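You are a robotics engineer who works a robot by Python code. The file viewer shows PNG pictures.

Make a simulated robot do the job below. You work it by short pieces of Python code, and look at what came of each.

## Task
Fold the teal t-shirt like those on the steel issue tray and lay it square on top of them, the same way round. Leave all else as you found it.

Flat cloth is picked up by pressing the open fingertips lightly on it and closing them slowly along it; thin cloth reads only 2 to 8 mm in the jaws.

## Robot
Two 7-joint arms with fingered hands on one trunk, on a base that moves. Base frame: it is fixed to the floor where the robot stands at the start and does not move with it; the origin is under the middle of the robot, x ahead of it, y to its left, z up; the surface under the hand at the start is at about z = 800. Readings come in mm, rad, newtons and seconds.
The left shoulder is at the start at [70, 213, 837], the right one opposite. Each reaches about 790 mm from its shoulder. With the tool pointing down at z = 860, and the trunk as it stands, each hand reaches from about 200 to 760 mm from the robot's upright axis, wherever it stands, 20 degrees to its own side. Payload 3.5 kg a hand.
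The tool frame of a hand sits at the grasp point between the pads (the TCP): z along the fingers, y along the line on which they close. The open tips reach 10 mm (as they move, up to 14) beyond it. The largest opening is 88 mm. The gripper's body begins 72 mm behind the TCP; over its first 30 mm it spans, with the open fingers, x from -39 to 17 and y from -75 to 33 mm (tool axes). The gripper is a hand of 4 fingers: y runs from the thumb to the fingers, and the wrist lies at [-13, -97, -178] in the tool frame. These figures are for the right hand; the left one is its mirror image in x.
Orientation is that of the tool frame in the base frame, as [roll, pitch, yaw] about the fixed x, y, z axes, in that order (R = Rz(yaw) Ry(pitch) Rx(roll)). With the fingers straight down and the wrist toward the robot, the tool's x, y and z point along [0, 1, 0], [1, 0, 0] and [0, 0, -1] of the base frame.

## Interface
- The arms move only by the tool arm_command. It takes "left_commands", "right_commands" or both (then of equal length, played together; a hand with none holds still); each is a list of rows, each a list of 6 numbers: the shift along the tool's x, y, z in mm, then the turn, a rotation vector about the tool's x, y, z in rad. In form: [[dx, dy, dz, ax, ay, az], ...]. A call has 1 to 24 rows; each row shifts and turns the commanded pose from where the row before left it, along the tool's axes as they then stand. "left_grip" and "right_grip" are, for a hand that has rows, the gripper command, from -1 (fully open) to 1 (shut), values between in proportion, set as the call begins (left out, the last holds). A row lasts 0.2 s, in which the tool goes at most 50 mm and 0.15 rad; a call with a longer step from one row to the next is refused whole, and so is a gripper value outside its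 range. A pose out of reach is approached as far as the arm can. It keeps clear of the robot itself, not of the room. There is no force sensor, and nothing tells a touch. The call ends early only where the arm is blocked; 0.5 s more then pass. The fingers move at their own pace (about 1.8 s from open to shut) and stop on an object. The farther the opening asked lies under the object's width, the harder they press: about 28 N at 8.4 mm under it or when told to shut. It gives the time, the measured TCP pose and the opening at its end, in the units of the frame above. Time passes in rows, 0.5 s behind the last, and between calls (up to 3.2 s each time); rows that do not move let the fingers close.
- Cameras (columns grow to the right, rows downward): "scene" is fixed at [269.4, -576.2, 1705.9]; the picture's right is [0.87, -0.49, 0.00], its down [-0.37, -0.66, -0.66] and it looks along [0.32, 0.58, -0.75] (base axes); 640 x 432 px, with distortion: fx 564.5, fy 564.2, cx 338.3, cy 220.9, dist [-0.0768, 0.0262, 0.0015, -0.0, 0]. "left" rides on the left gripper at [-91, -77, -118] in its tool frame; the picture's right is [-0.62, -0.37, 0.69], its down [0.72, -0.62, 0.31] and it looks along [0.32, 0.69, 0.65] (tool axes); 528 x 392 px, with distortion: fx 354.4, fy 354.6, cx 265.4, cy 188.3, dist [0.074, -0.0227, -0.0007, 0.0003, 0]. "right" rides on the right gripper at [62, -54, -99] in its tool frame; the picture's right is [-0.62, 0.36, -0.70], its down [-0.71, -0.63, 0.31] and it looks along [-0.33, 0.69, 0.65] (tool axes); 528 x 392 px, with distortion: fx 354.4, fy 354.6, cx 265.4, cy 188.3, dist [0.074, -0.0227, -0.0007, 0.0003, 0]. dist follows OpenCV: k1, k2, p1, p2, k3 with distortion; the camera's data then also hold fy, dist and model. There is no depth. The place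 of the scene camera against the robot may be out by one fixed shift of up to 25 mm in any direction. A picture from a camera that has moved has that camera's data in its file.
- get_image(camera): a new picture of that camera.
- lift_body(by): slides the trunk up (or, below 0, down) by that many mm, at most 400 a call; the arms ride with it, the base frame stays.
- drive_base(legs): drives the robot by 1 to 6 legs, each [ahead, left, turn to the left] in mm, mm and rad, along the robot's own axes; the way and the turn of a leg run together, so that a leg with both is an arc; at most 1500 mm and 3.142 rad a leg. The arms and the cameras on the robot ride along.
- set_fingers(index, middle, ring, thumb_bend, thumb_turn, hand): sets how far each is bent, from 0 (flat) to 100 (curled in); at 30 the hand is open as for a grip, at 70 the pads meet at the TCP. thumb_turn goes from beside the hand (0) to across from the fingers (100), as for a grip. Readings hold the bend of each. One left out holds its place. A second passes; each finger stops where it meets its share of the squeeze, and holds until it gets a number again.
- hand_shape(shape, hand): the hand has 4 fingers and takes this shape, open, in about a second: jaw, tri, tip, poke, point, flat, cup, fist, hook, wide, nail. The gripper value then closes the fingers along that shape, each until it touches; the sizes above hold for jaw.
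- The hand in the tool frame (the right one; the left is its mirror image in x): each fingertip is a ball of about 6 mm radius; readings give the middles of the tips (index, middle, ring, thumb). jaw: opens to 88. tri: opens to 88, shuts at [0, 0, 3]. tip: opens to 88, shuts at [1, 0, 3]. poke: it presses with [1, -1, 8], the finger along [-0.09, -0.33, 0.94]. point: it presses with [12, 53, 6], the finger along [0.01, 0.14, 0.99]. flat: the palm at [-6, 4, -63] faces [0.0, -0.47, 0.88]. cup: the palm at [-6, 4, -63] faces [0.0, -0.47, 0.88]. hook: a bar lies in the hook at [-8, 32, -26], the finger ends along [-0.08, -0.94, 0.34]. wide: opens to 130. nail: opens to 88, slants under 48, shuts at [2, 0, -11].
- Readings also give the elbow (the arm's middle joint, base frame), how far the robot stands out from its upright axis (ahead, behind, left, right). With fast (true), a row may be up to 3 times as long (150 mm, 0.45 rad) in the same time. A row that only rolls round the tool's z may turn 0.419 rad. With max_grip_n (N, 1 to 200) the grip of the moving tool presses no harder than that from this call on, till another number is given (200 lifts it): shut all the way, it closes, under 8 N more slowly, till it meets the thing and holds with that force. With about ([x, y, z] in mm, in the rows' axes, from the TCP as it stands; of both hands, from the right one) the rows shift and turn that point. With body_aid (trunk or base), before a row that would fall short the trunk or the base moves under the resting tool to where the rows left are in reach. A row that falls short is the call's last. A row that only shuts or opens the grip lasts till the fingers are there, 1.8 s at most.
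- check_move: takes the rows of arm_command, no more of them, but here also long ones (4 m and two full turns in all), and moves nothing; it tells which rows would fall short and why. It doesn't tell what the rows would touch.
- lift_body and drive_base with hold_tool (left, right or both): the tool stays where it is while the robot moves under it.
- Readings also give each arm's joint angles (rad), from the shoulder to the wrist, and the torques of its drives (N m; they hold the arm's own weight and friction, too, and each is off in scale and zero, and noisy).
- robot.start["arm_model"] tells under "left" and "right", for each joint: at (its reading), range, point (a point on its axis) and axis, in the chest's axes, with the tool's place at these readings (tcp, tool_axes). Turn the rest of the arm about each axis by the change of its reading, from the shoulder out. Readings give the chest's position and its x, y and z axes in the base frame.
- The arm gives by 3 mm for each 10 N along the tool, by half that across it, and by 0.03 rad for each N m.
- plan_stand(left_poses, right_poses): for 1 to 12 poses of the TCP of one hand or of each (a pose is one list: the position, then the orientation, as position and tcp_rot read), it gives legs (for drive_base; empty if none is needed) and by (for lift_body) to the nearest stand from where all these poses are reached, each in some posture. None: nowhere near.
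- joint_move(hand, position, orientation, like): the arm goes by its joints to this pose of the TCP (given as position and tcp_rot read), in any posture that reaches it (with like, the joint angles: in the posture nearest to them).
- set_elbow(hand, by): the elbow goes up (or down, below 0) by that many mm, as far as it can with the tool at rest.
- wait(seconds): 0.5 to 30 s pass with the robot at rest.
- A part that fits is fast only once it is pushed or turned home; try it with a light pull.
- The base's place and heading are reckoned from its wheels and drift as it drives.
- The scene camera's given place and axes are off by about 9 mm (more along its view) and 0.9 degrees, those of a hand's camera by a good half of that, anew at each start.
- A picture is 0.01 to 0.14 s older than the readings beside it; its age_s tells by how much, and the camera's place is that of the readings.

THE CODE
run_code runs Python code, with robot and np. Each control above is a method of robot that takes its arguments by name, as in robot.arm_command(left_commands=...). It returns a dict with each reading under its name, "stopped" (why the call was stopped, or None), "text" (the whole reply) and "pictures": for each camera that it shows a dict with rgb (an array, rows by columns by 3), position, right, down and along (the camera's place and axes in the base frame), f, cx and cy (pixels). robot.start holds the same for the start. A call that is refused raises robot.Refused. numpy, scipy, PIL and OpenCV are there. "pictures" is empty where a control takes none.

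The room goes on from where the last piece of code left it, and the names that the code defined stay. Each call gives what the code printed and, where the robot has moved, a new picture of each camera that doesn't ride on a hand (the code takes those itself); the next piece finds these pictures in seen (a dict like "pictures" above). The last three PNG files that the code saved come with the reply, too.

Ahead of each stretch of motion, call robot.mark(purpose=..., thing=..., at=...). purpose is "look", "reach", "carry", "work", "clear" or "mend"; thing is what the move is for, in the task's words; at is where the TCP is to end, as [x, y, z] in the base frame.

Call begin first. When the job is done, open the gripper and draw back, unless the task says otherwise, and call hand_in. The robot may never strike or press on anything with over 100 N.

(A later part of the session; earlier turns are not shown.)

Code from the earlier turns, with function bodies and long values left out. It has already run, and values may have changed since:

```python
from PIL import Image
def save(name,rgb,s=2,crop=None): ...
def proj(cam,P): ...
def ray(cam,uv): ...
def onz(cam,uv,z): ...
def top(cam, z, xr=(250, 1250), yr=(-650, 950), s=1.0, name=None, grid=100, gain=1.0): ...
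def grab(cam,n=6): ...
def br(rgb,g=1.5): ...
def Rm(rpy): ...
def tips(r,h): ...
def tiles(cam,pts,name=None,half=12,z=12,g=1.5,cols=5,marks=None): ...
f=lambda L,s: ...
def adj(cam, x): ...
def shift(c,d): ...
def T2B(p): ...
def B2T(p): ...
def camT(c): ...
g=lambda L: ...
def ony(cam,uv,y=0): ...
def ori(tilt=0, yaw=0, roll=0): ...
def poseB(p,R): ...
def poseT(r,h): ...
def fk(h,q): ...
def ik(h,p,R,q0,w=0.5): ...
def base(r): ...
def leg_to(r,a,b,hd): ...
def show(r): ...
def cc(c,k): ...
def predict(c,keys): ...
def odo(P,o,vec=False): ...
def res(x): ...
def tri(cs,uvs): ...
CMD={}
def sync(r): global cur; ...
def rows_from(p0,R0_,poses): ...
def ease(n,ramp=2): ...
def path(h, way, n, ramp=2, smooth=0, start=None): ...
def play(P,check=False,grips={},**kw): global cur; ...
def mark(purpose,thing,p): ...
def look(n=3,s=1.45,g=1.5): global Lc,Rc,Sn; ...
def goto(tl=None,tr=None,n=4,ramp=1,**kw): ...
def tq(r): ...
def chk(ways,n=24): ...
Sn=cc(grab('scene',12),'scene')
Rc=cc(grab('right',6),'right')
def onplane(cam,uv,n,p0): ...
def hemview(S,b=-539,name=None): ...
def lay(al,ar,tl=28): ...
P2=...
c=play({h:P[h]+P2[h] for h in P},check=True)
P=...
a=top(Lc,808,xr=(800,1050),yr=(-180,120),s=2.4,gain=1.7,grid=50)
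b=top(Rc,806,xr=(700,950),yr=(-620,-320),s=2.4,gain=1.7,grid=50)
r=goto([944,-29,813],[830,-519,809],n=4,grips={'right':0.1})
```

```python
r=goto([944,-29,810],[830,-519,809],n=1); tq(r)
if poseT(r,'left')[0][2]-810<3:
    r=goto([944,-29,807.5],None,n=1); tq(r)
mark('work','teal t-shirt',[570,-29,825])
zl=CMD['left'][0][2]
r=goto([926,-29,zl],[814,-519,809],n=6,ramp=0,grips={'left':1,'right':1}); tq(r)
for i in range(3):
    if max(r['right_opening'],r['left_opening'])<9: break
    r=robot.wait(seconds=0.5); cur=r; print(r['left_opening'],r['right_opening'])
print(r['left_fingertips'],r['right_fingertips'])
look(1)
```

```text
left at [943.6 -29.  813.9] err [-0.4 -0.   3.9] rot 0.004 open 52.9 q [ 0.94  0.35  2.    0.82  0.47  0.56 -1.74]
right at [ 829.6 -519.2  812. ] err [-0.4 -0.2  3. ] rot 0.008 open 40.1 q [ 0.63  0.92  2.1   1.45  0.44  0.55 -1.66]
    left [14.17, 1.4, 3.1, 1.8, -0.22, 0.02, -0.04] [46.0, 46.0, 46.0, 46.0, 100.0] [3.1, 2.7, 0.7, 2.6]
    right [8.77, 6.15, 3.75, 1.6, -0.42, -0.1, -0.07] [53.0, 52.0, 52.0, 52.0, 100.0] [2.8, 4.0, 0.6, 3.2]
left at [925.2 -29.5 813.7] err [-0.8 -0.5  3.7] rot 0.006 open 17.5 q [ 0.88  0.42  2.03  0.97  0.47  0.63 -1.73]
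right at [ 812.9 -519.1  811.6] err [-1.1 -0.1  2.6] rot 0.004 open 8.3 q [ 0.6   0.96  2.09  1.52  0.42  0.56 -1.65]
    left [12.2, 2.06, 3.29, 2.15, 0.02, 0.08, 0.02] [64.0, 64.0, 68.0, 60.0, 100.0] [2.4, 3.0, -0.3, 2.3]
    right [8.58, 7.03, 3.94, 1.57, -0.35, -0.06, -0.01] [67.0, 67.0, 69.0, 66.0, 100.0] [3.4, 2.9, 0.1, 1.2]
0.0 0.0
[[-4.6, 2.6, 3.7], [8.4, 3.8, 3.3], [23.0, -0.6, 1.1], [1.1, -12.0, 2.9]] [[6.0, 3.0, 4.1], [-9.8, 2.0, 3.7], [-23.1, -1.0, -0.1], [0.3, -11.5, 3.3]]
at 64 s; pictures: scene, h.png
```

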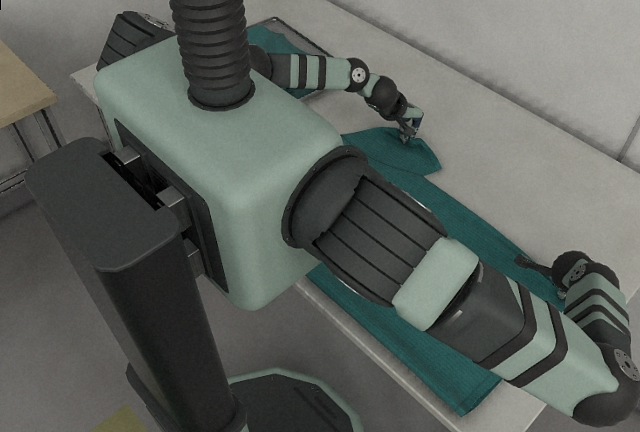

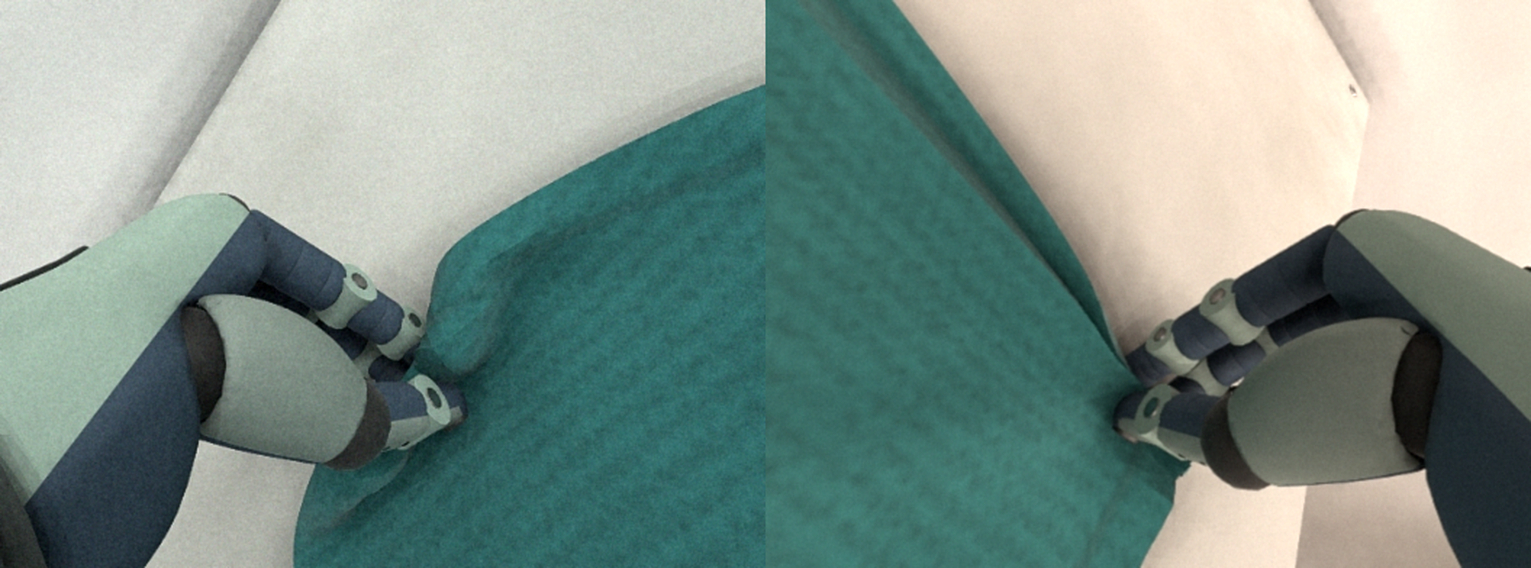

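```python
def arc(a0,a1,b,z0,z1,h,t0,t1,ss,b1=None):
    out=[]
    for s in ss:
        th=np.pi*s; u=(1-np.cos(th))/2
        out.append((np.array([a0+(a1-a0)*u,b+((b1 if b1 is not None else b)-b)*u,z0+(z1-z0)*u+h*np.sin(th)]),ori(t0+(t1-t0)*s)))
    return out
ss=np.linspace(0,1,19)[1:]
AL=arc(925,585,-29,814,830,112,0.7,25,ss); AR=arc(813,697,-519,812,824,48,0.7,25,ss)
c=play({'left':AL,'right':AR},check=True)
if 'every row is in reach' in c['text']:
    r=play({'left':AL[:6],'right':AR[:6]})
    look(2); save('a.png',br(Sn['rgb'],1.5),3.5,(280,50,640,432))
```

```text
max step 29.7 0.024 every row is in reach
left fingertips at the last pose, as now bent (base frame): [[575.0, 127.0, 829.0], [571.0, 140.0, 829.0], [563.0, 153.0, 831.0], [563.0, 130.0, 825.0]]
right fingertips at the last pose, as now bent (base frame): [[816.0, -302.0, 824.0], [819.0, -318.0, 823.0], [817.0, -332.0, 825.0], [806.0, -311.0, 819.0]]
left at [838.7 -29.  915.9] err [-1.3  0.   0.9] rot 0.004 open 0.0 q [ 0.73  0.76  2.16  1.81  0.65  1.01 -1.44]
right at [ 783.9 -518.5  858.2] err [-0.1  0.5  1.6] rot 0.005 open 0.0 q [ 0.47  1.15  2.1   1.83  0.19  0.65 -1.66]
at 67 s; pictures: scene, h.png, a.png
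```

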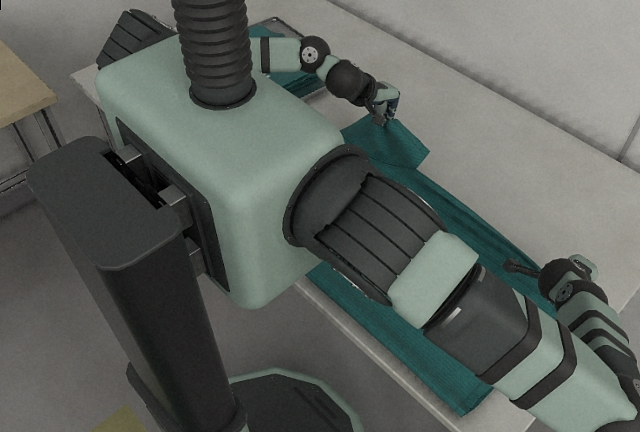

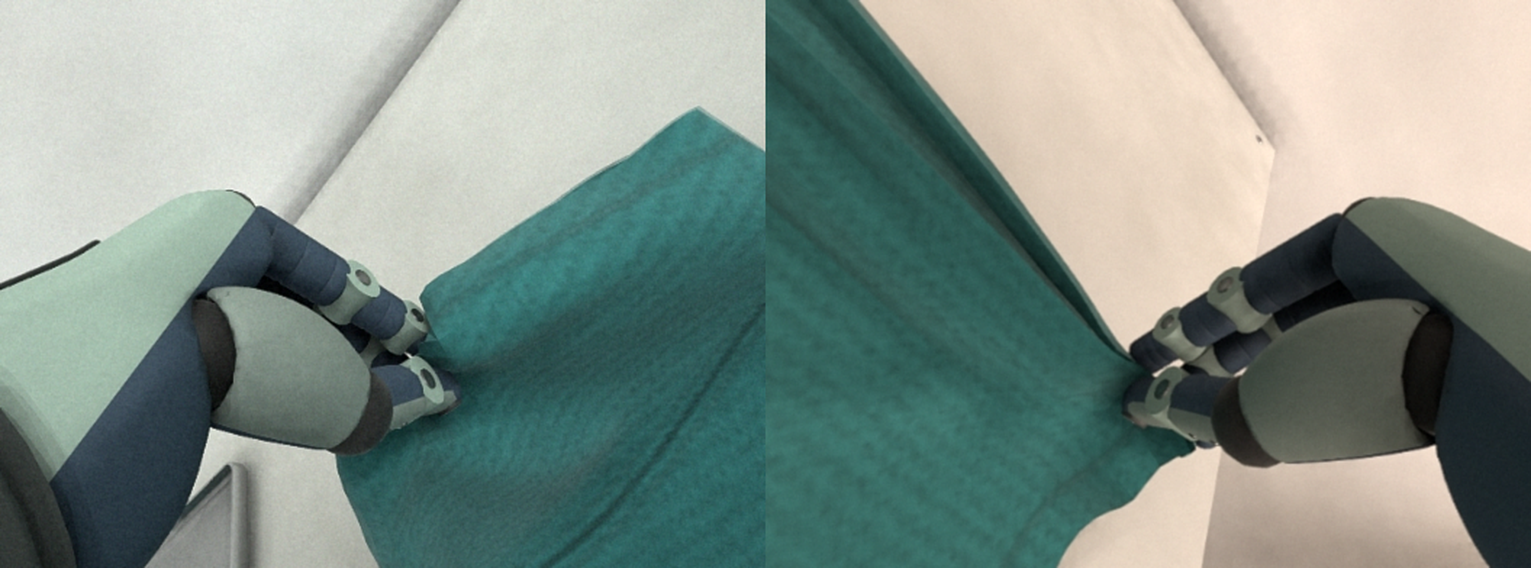

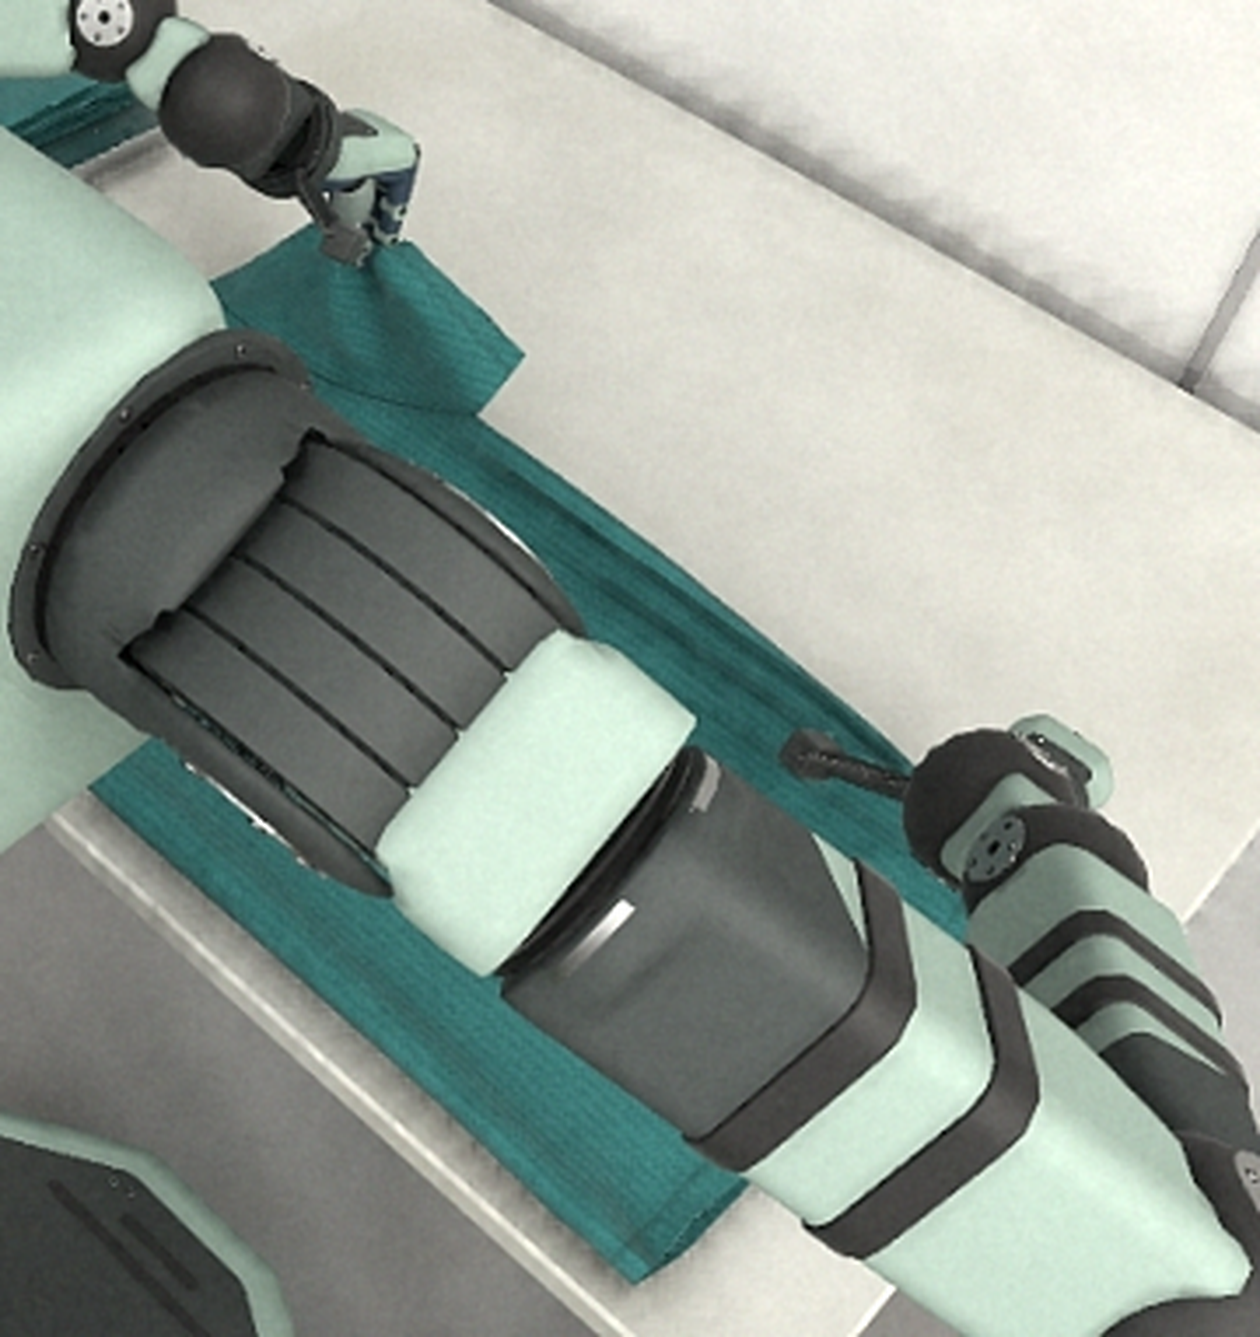

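```python
r=play({'left':AL[6:14],'right':AR[6:14]})
look(2); save('a.png',br(Sn['rgb'],1.5),3.5,(280,50,640,432))
```

```text
left at [623.5 -29.5 901.2] err [-1.2 -0.5  1.1] rot 0.005 open 0.0 q [ 1.62  0.16  0.19  2.43  0.08  1.78 -0.17]
right at [ 709.6 -519.4  853.8] err [-1.  -0.4  0.3] rot 0.002 open 0.0 q [ 0.19  1.26  1.92  2.01 -0.56  0.6  -2.03]
at 71 s; pictures: scene, h.png, a.png
```

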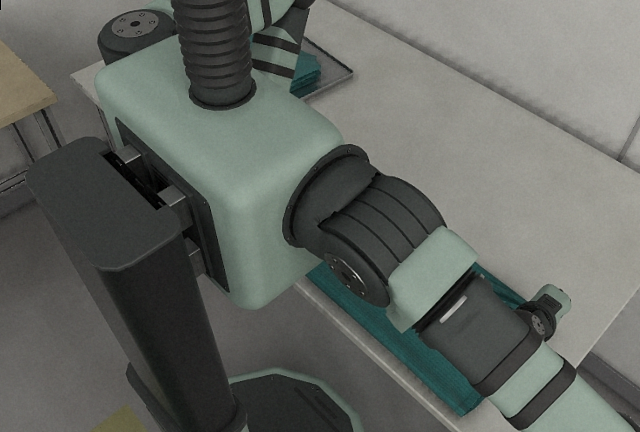

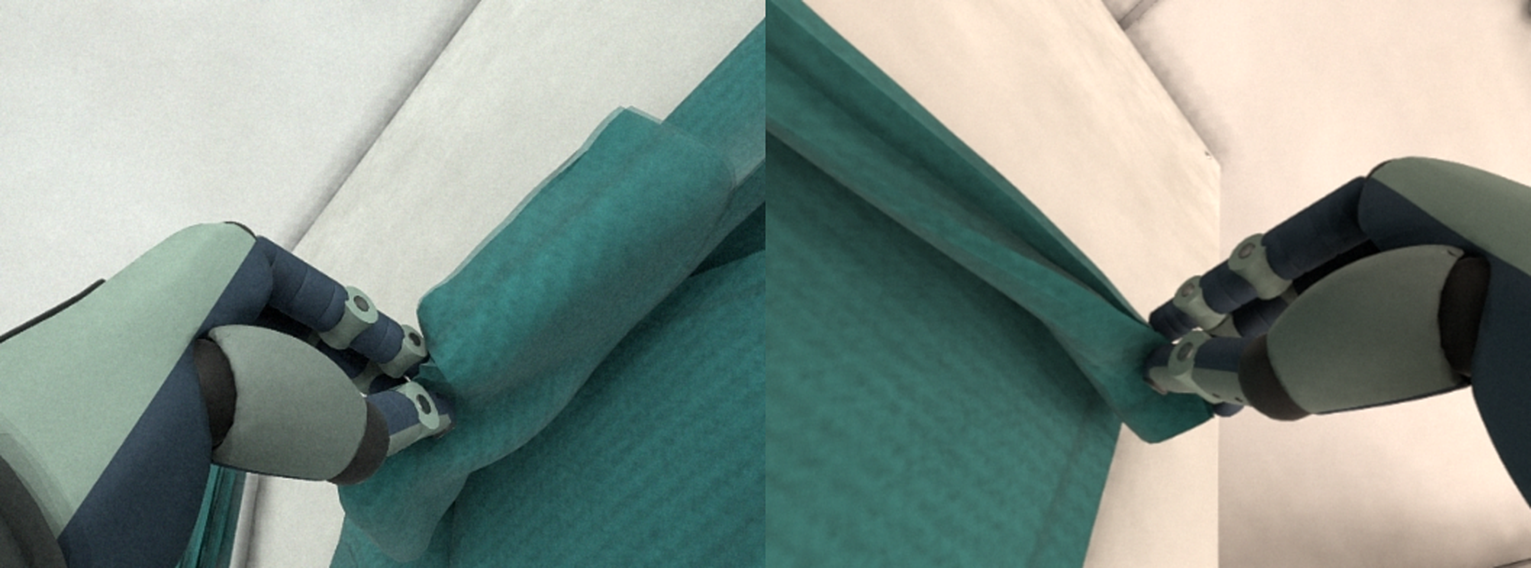

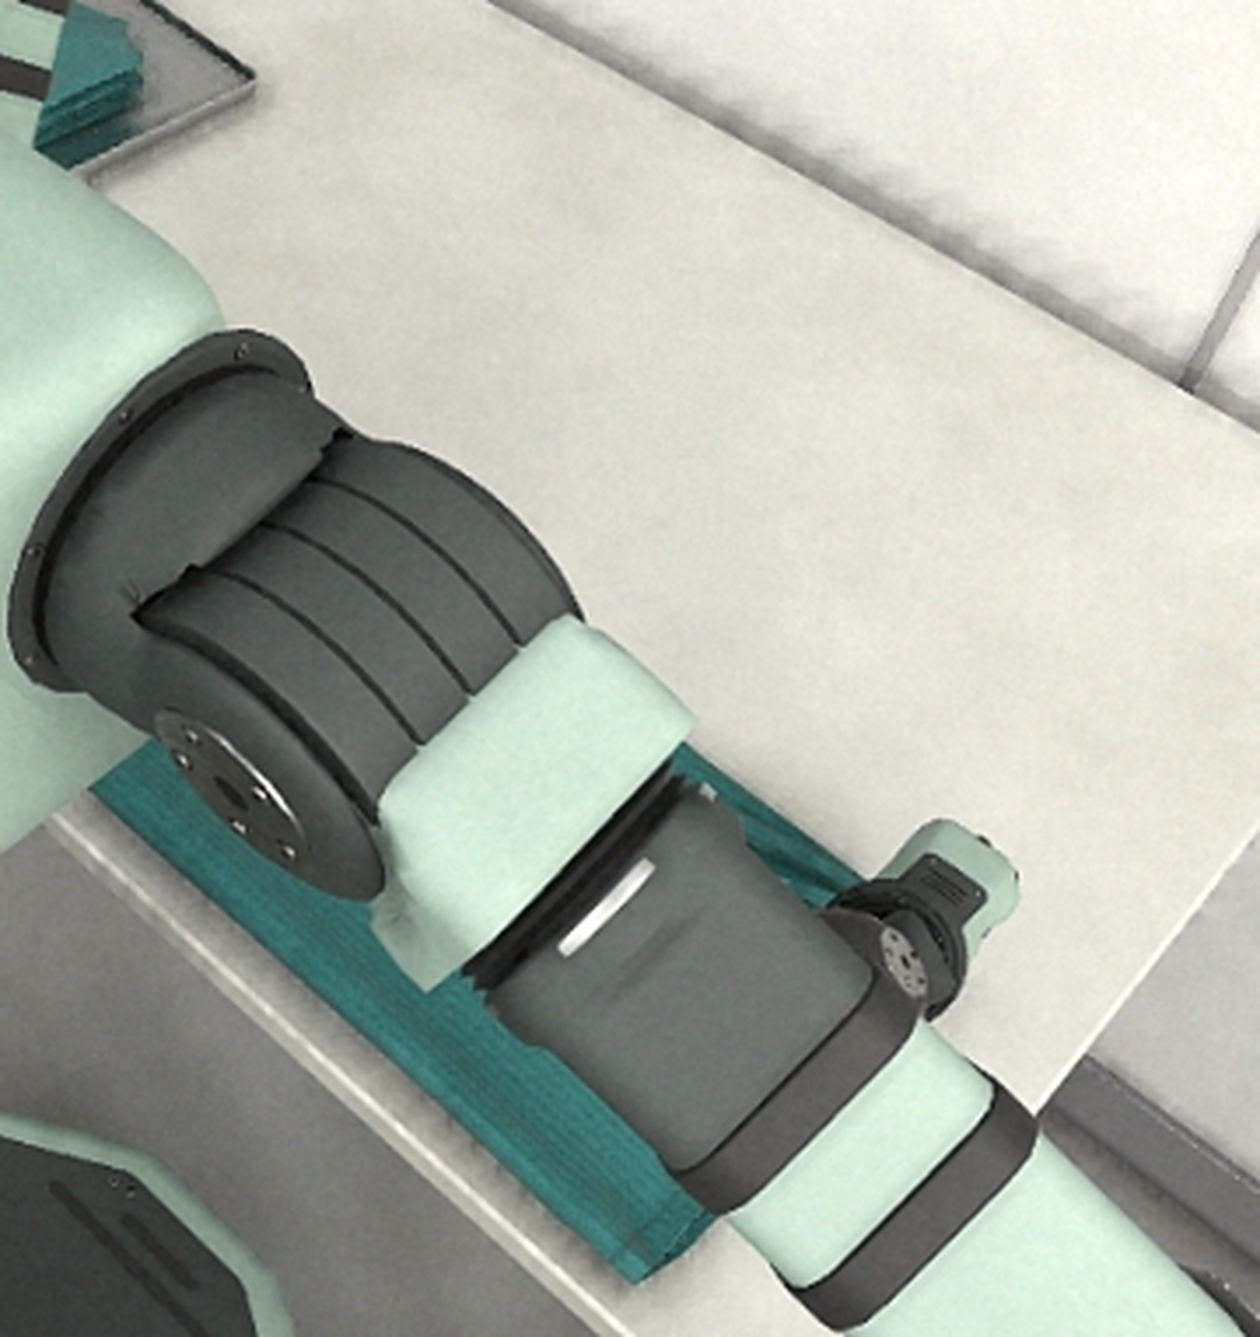

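```python
for tl in (25,40,50):
    P={'left':path('left',[([590,-29,870],ori((tl+20)/2)),([575,-29,838],ori(tl))],7,smooth=15),'right':path('right',[([697,-519,848],ori((tl+20)/2)),([688,-519,832],ori(tl))],7,smooth=15)}
    print(tl); c=play(P,check=True)
show(cur)
look(1)
save('b.png',br(Lc['rgb'],1.8),3)
```

```text
25
max step 16.3 0.021 left hand would fall short: row 6 (row 6: joint 6 at its end (1 is at the shoulder); short by 6.0 mm and 0.017 rad; another posture of the arm reaches the last pose; with body_aid the robot looks for a place from which the rows are in reach)
left fingertips at the last pose, as now bent (base frame): [[566.0, 125.0, 837.0], [562.0, 138.0, 838.0], [553.0, 150.0, 839.0], [555.0, 128.0, 833.0]]
right fingertips at the last pose, as now bent (base frame): [[807.0, -305.0, 831.0], [810.0, -321.0, 831.0], [808.0, -335.0, 833.0], [798.0, -314.0, 827.0]]
40
max step 18.0 0.071 left hand would fall short: row 3, 4, 5, 6 (row 3: joint 6 at its end (1 is at the shoulder); short by 7.0 mm and 0.035 rad; another posture of the arm reaches the last pose; with body_aid the robot looks for a place from which the rows are in reach)
left fingertips at the last pose, as now bent (base frame): [[567.0, 125.0, 838.0], [562.0, 138.0, 839.0], [554.0, 150.0, 838.0], [556.0, 128.0, 832.0]]
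right fingertips at the last pose, as now bent (base frame): [[808.0, -305.0, 833.0], [810.0, -320.0, 832.0], [809.0, -334.0, 832.0], [800.0, -313.0, 826.0]]
50
max step 18.2 0.106 left hand would fall short: row 3, 4, 5, 6, 7 (row 3: joint 6 at its end (1 is at the shoulder); short by 14.0 mm and 0.087 rad; another posture of the arm reaches the last pose; with body_aid the robot looks for a place from which the rows are in reach)
left fingertips at the last pose, as now bent (base frame): [[567.0, 125.0, 839.0], [562.0, 138.0, 840.0], [554.0, 150.0, 838.0], [558.0, 128.0, 831.0]]
right fingertips at the last pose, as now bent (base frame): [[807.0, -305.0, 834.0], [811.0, -320.0, 833.0], [809.0, -334.0, 832.0], [801.0, -313.0, 825.0]]
t 70.7 stopped None base [ 293.807 -207.851    0.001] chest z 1271.7
left [623.5 -29.5 901.2] z [ 0.336  0.005 -0.942] y [0.942 0.002 0.336] open 0.0 q [ 1.62  0.16  0.19  2.43  0.08  1.78 -0.17] elb [ 653.   50. 1258.]
right [ 709.6 -519.4  853.8] z [ 0.334 -0.001 -0.943] y [ 0.943 -0.001  0.334] open 0.0 q [ 0.19  1.26  1.92  2.01 -0.56  0.6  -2.03] elb [ 393. -692. 1161.]
at 71 s; pictures: scene, h.png, b.png
```

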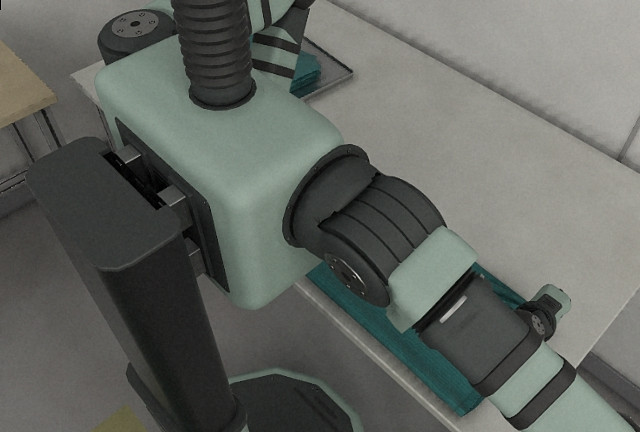

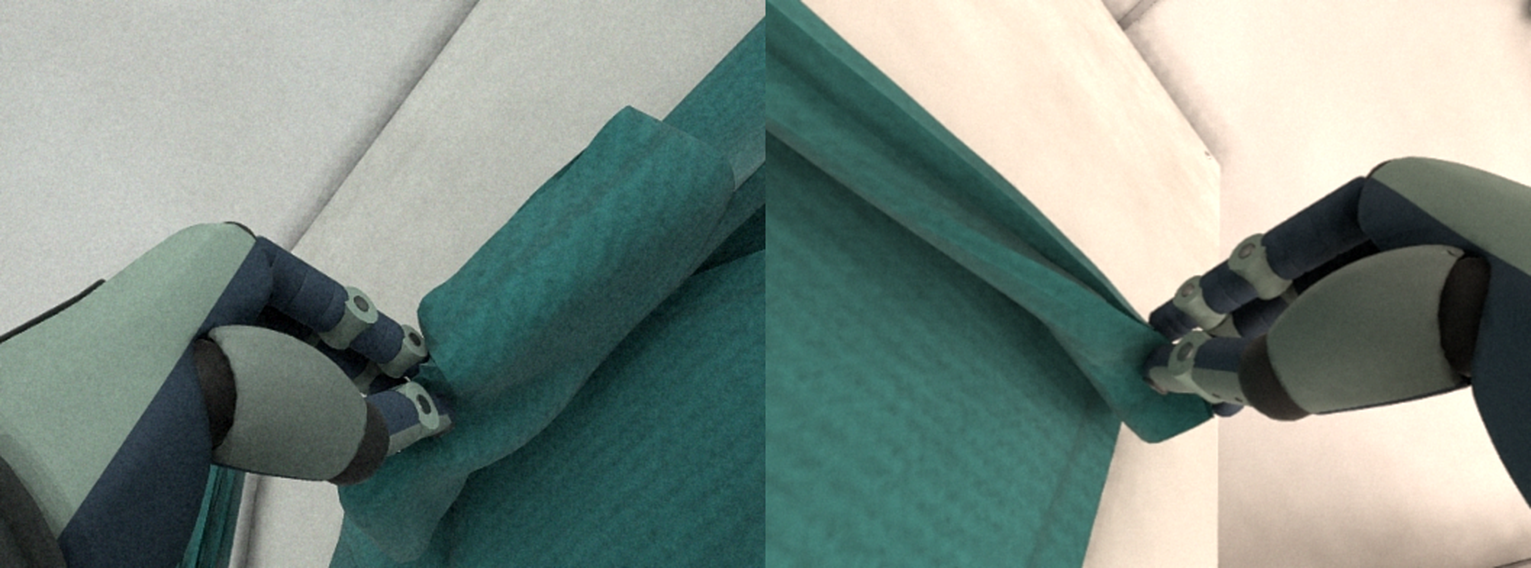

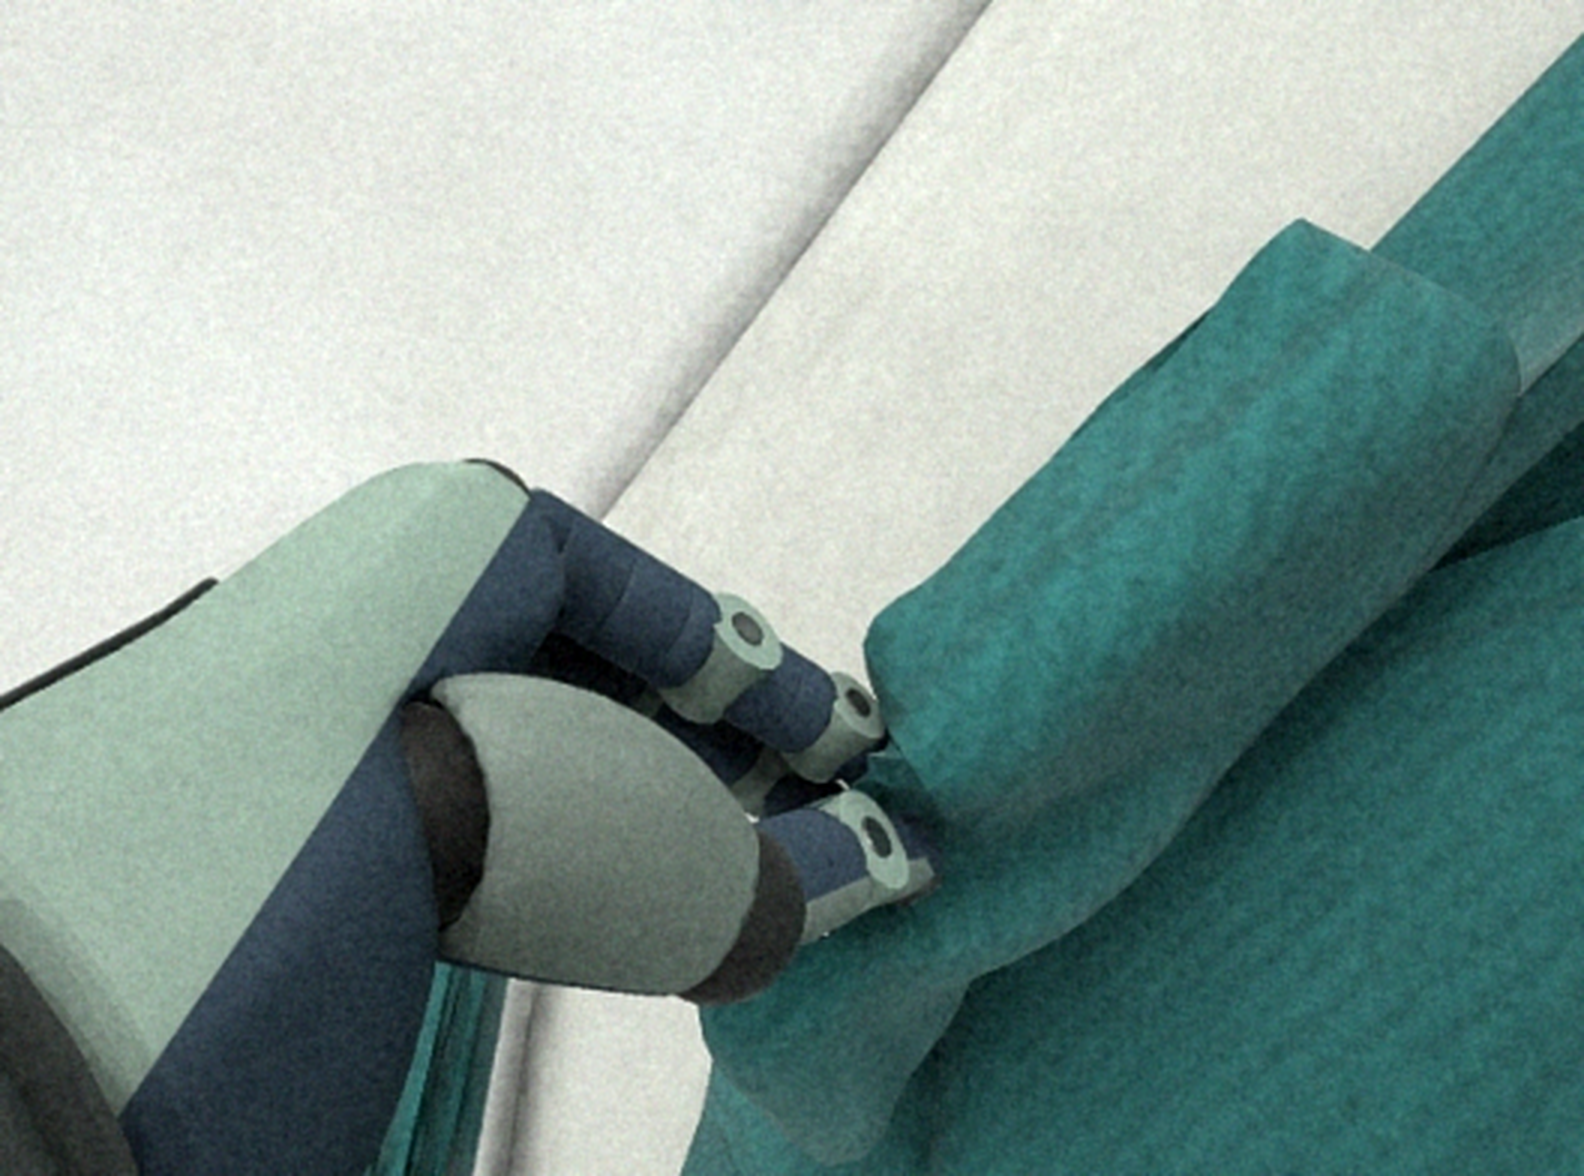

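```python
r=robot.drive_base(legs=[[-160,0,0]],hold_tool='both'); show(r); sync(r)
for tl in (50,65):
    P={'left':path('left',[([590,-29,880],ori((tl+20)/2)),([570,-29,860],ori(tl))],7,smooth=15),'right':path('right',[([697,-519,855],ori((tl+20)/2)),([685,-519,850],ori(tl))],7,smooth=15)}
    print(tl); c=play(P,check=True)
look(2); save('a.png',br(Sn['rgb'],1.5),3,(200,50,640,432))
```

```text
t 75.4 stopped None base [ 126.804 -208.192    0.005] chest z 1272.2
left [622.5 -29.7 901.7] z [ 0.337  0.002 -0.942] y [0.942 0.005 0.337] open 0.0 q [ 1.83  0.21  0.25  2.04  0.13  1.18 -0.2 ] elb [ 487.   63. 1321.]
right [ 709.6 -518.9  854.3] z [ 0.334 -0.001 -0.943] y [0.943 0.002 0.334] open 0.0 q [ 0.55  0.95  2.08  1.52 -0.02  0.51 -1.87] elb [ 314. -644. 1115.]
50
max step 15.5 0.106 every row is in reach
left fingertips at the last pose, as now bent (base frame): [[563.0, 124.0, 860.0], [558.0, 138.0, 860.0], [550.0, 150.0, 859.0], [553.0, 128.0, 852.0]]
right fingertips at the last pose, as now bent (base frame): [[805.0, -305.0, 851.0], [808.0, -321.0, 850.0], [806.0, -335.0, 849.0], [798.0, -313.0, 843.0]]
65
max step 15.5 0.159 every row is in reach
left fingertips at the last pose, as now bent (base frame): [[562.0, 124.0, 861.0], [558.0, 138.0, 861.0], [550.0, 150.0, 859.0], [555.0, 129.0, 851.0]]
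right fingertips at the last pose, as now bent (base frame): [[804.0, -305.0, 853.0], [808.0, -321.0, 851.0], [806.0, -335.0, 849.0], [800.0, -312.0, 843.0]]
at 76 s; pictures: scene, h.png, a.png
```

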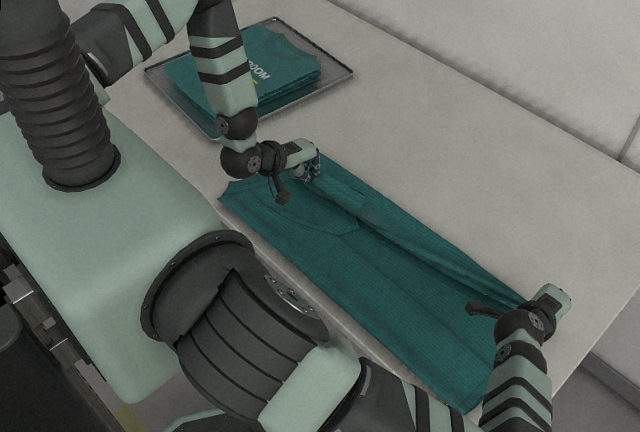

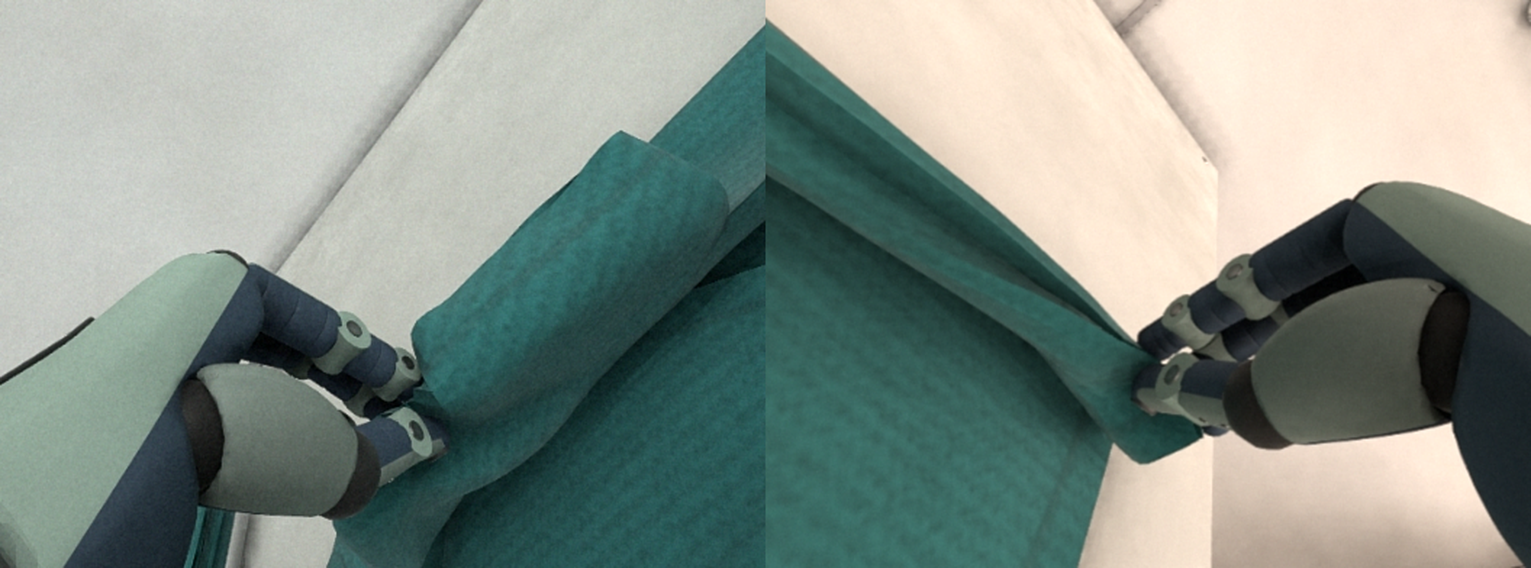

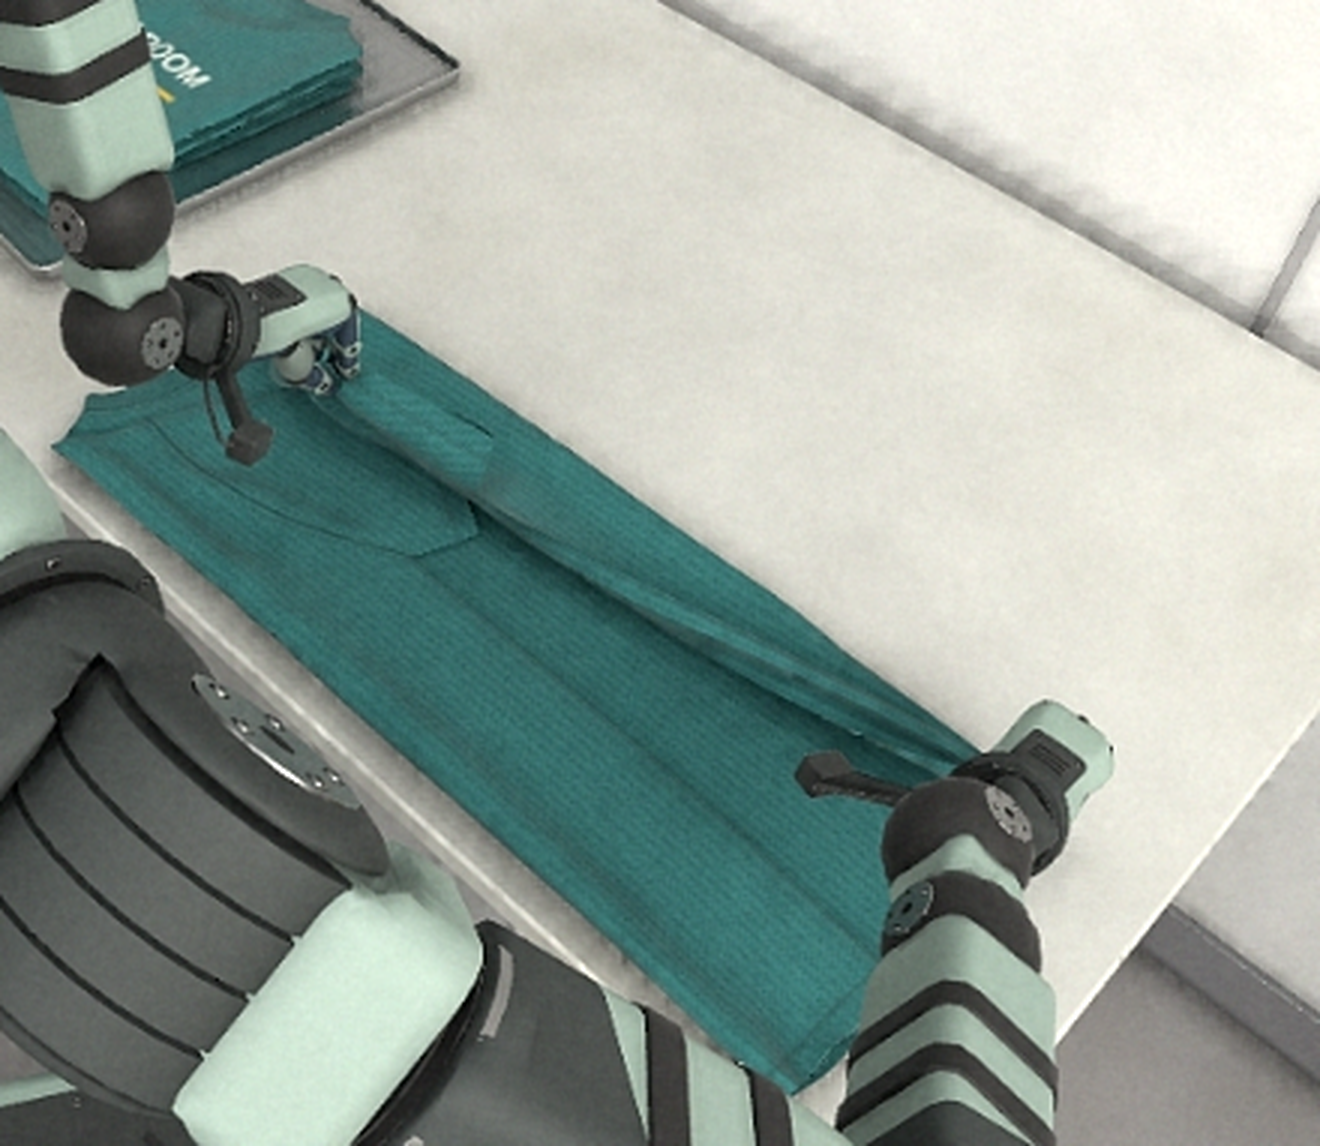

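```python
a=top(Sn,812,xr=(430,850),yr=(-620,220),s=1.7,gain=1.7,grid=50)
P={'left':path('left',[([595,-29,880],ori(36)),([577,-29,852],ori(50))],7,smooth=15),'right':path('right',[([699,-519,852],ori(36)),([690,-519,843],ori(50))],7,smooth=15)}
r=play(P)
look(3); save('a.png',br(Sn['rgb'],1.6),3.5,(200,120,600,432))
b=top(Sn,812,xr=(430,850),yr=(-620,220),s=1.7,gain=1.7,grid=50)
Image.fromarray(np.vstack([a,b])).save('b.png')
```

```text
left at [576.1 -29.4 851.9] err [-0.9 -0.4 -0.1] rot 0.004 open 0.0 q [ 1.31 -0.02  0.05  1.76 -0.02  1.97 -0.06]
right at [ 689.6 -519.4  842.7] err [-0.4 -0.4 -0.3] rot 0.004 open 0.0 q [ 0.3   0.75  1.98  1.24 -0.88  0.05 -2.1 ]
at 78 s; pictures: scene, h.png, a.png, b.png
```

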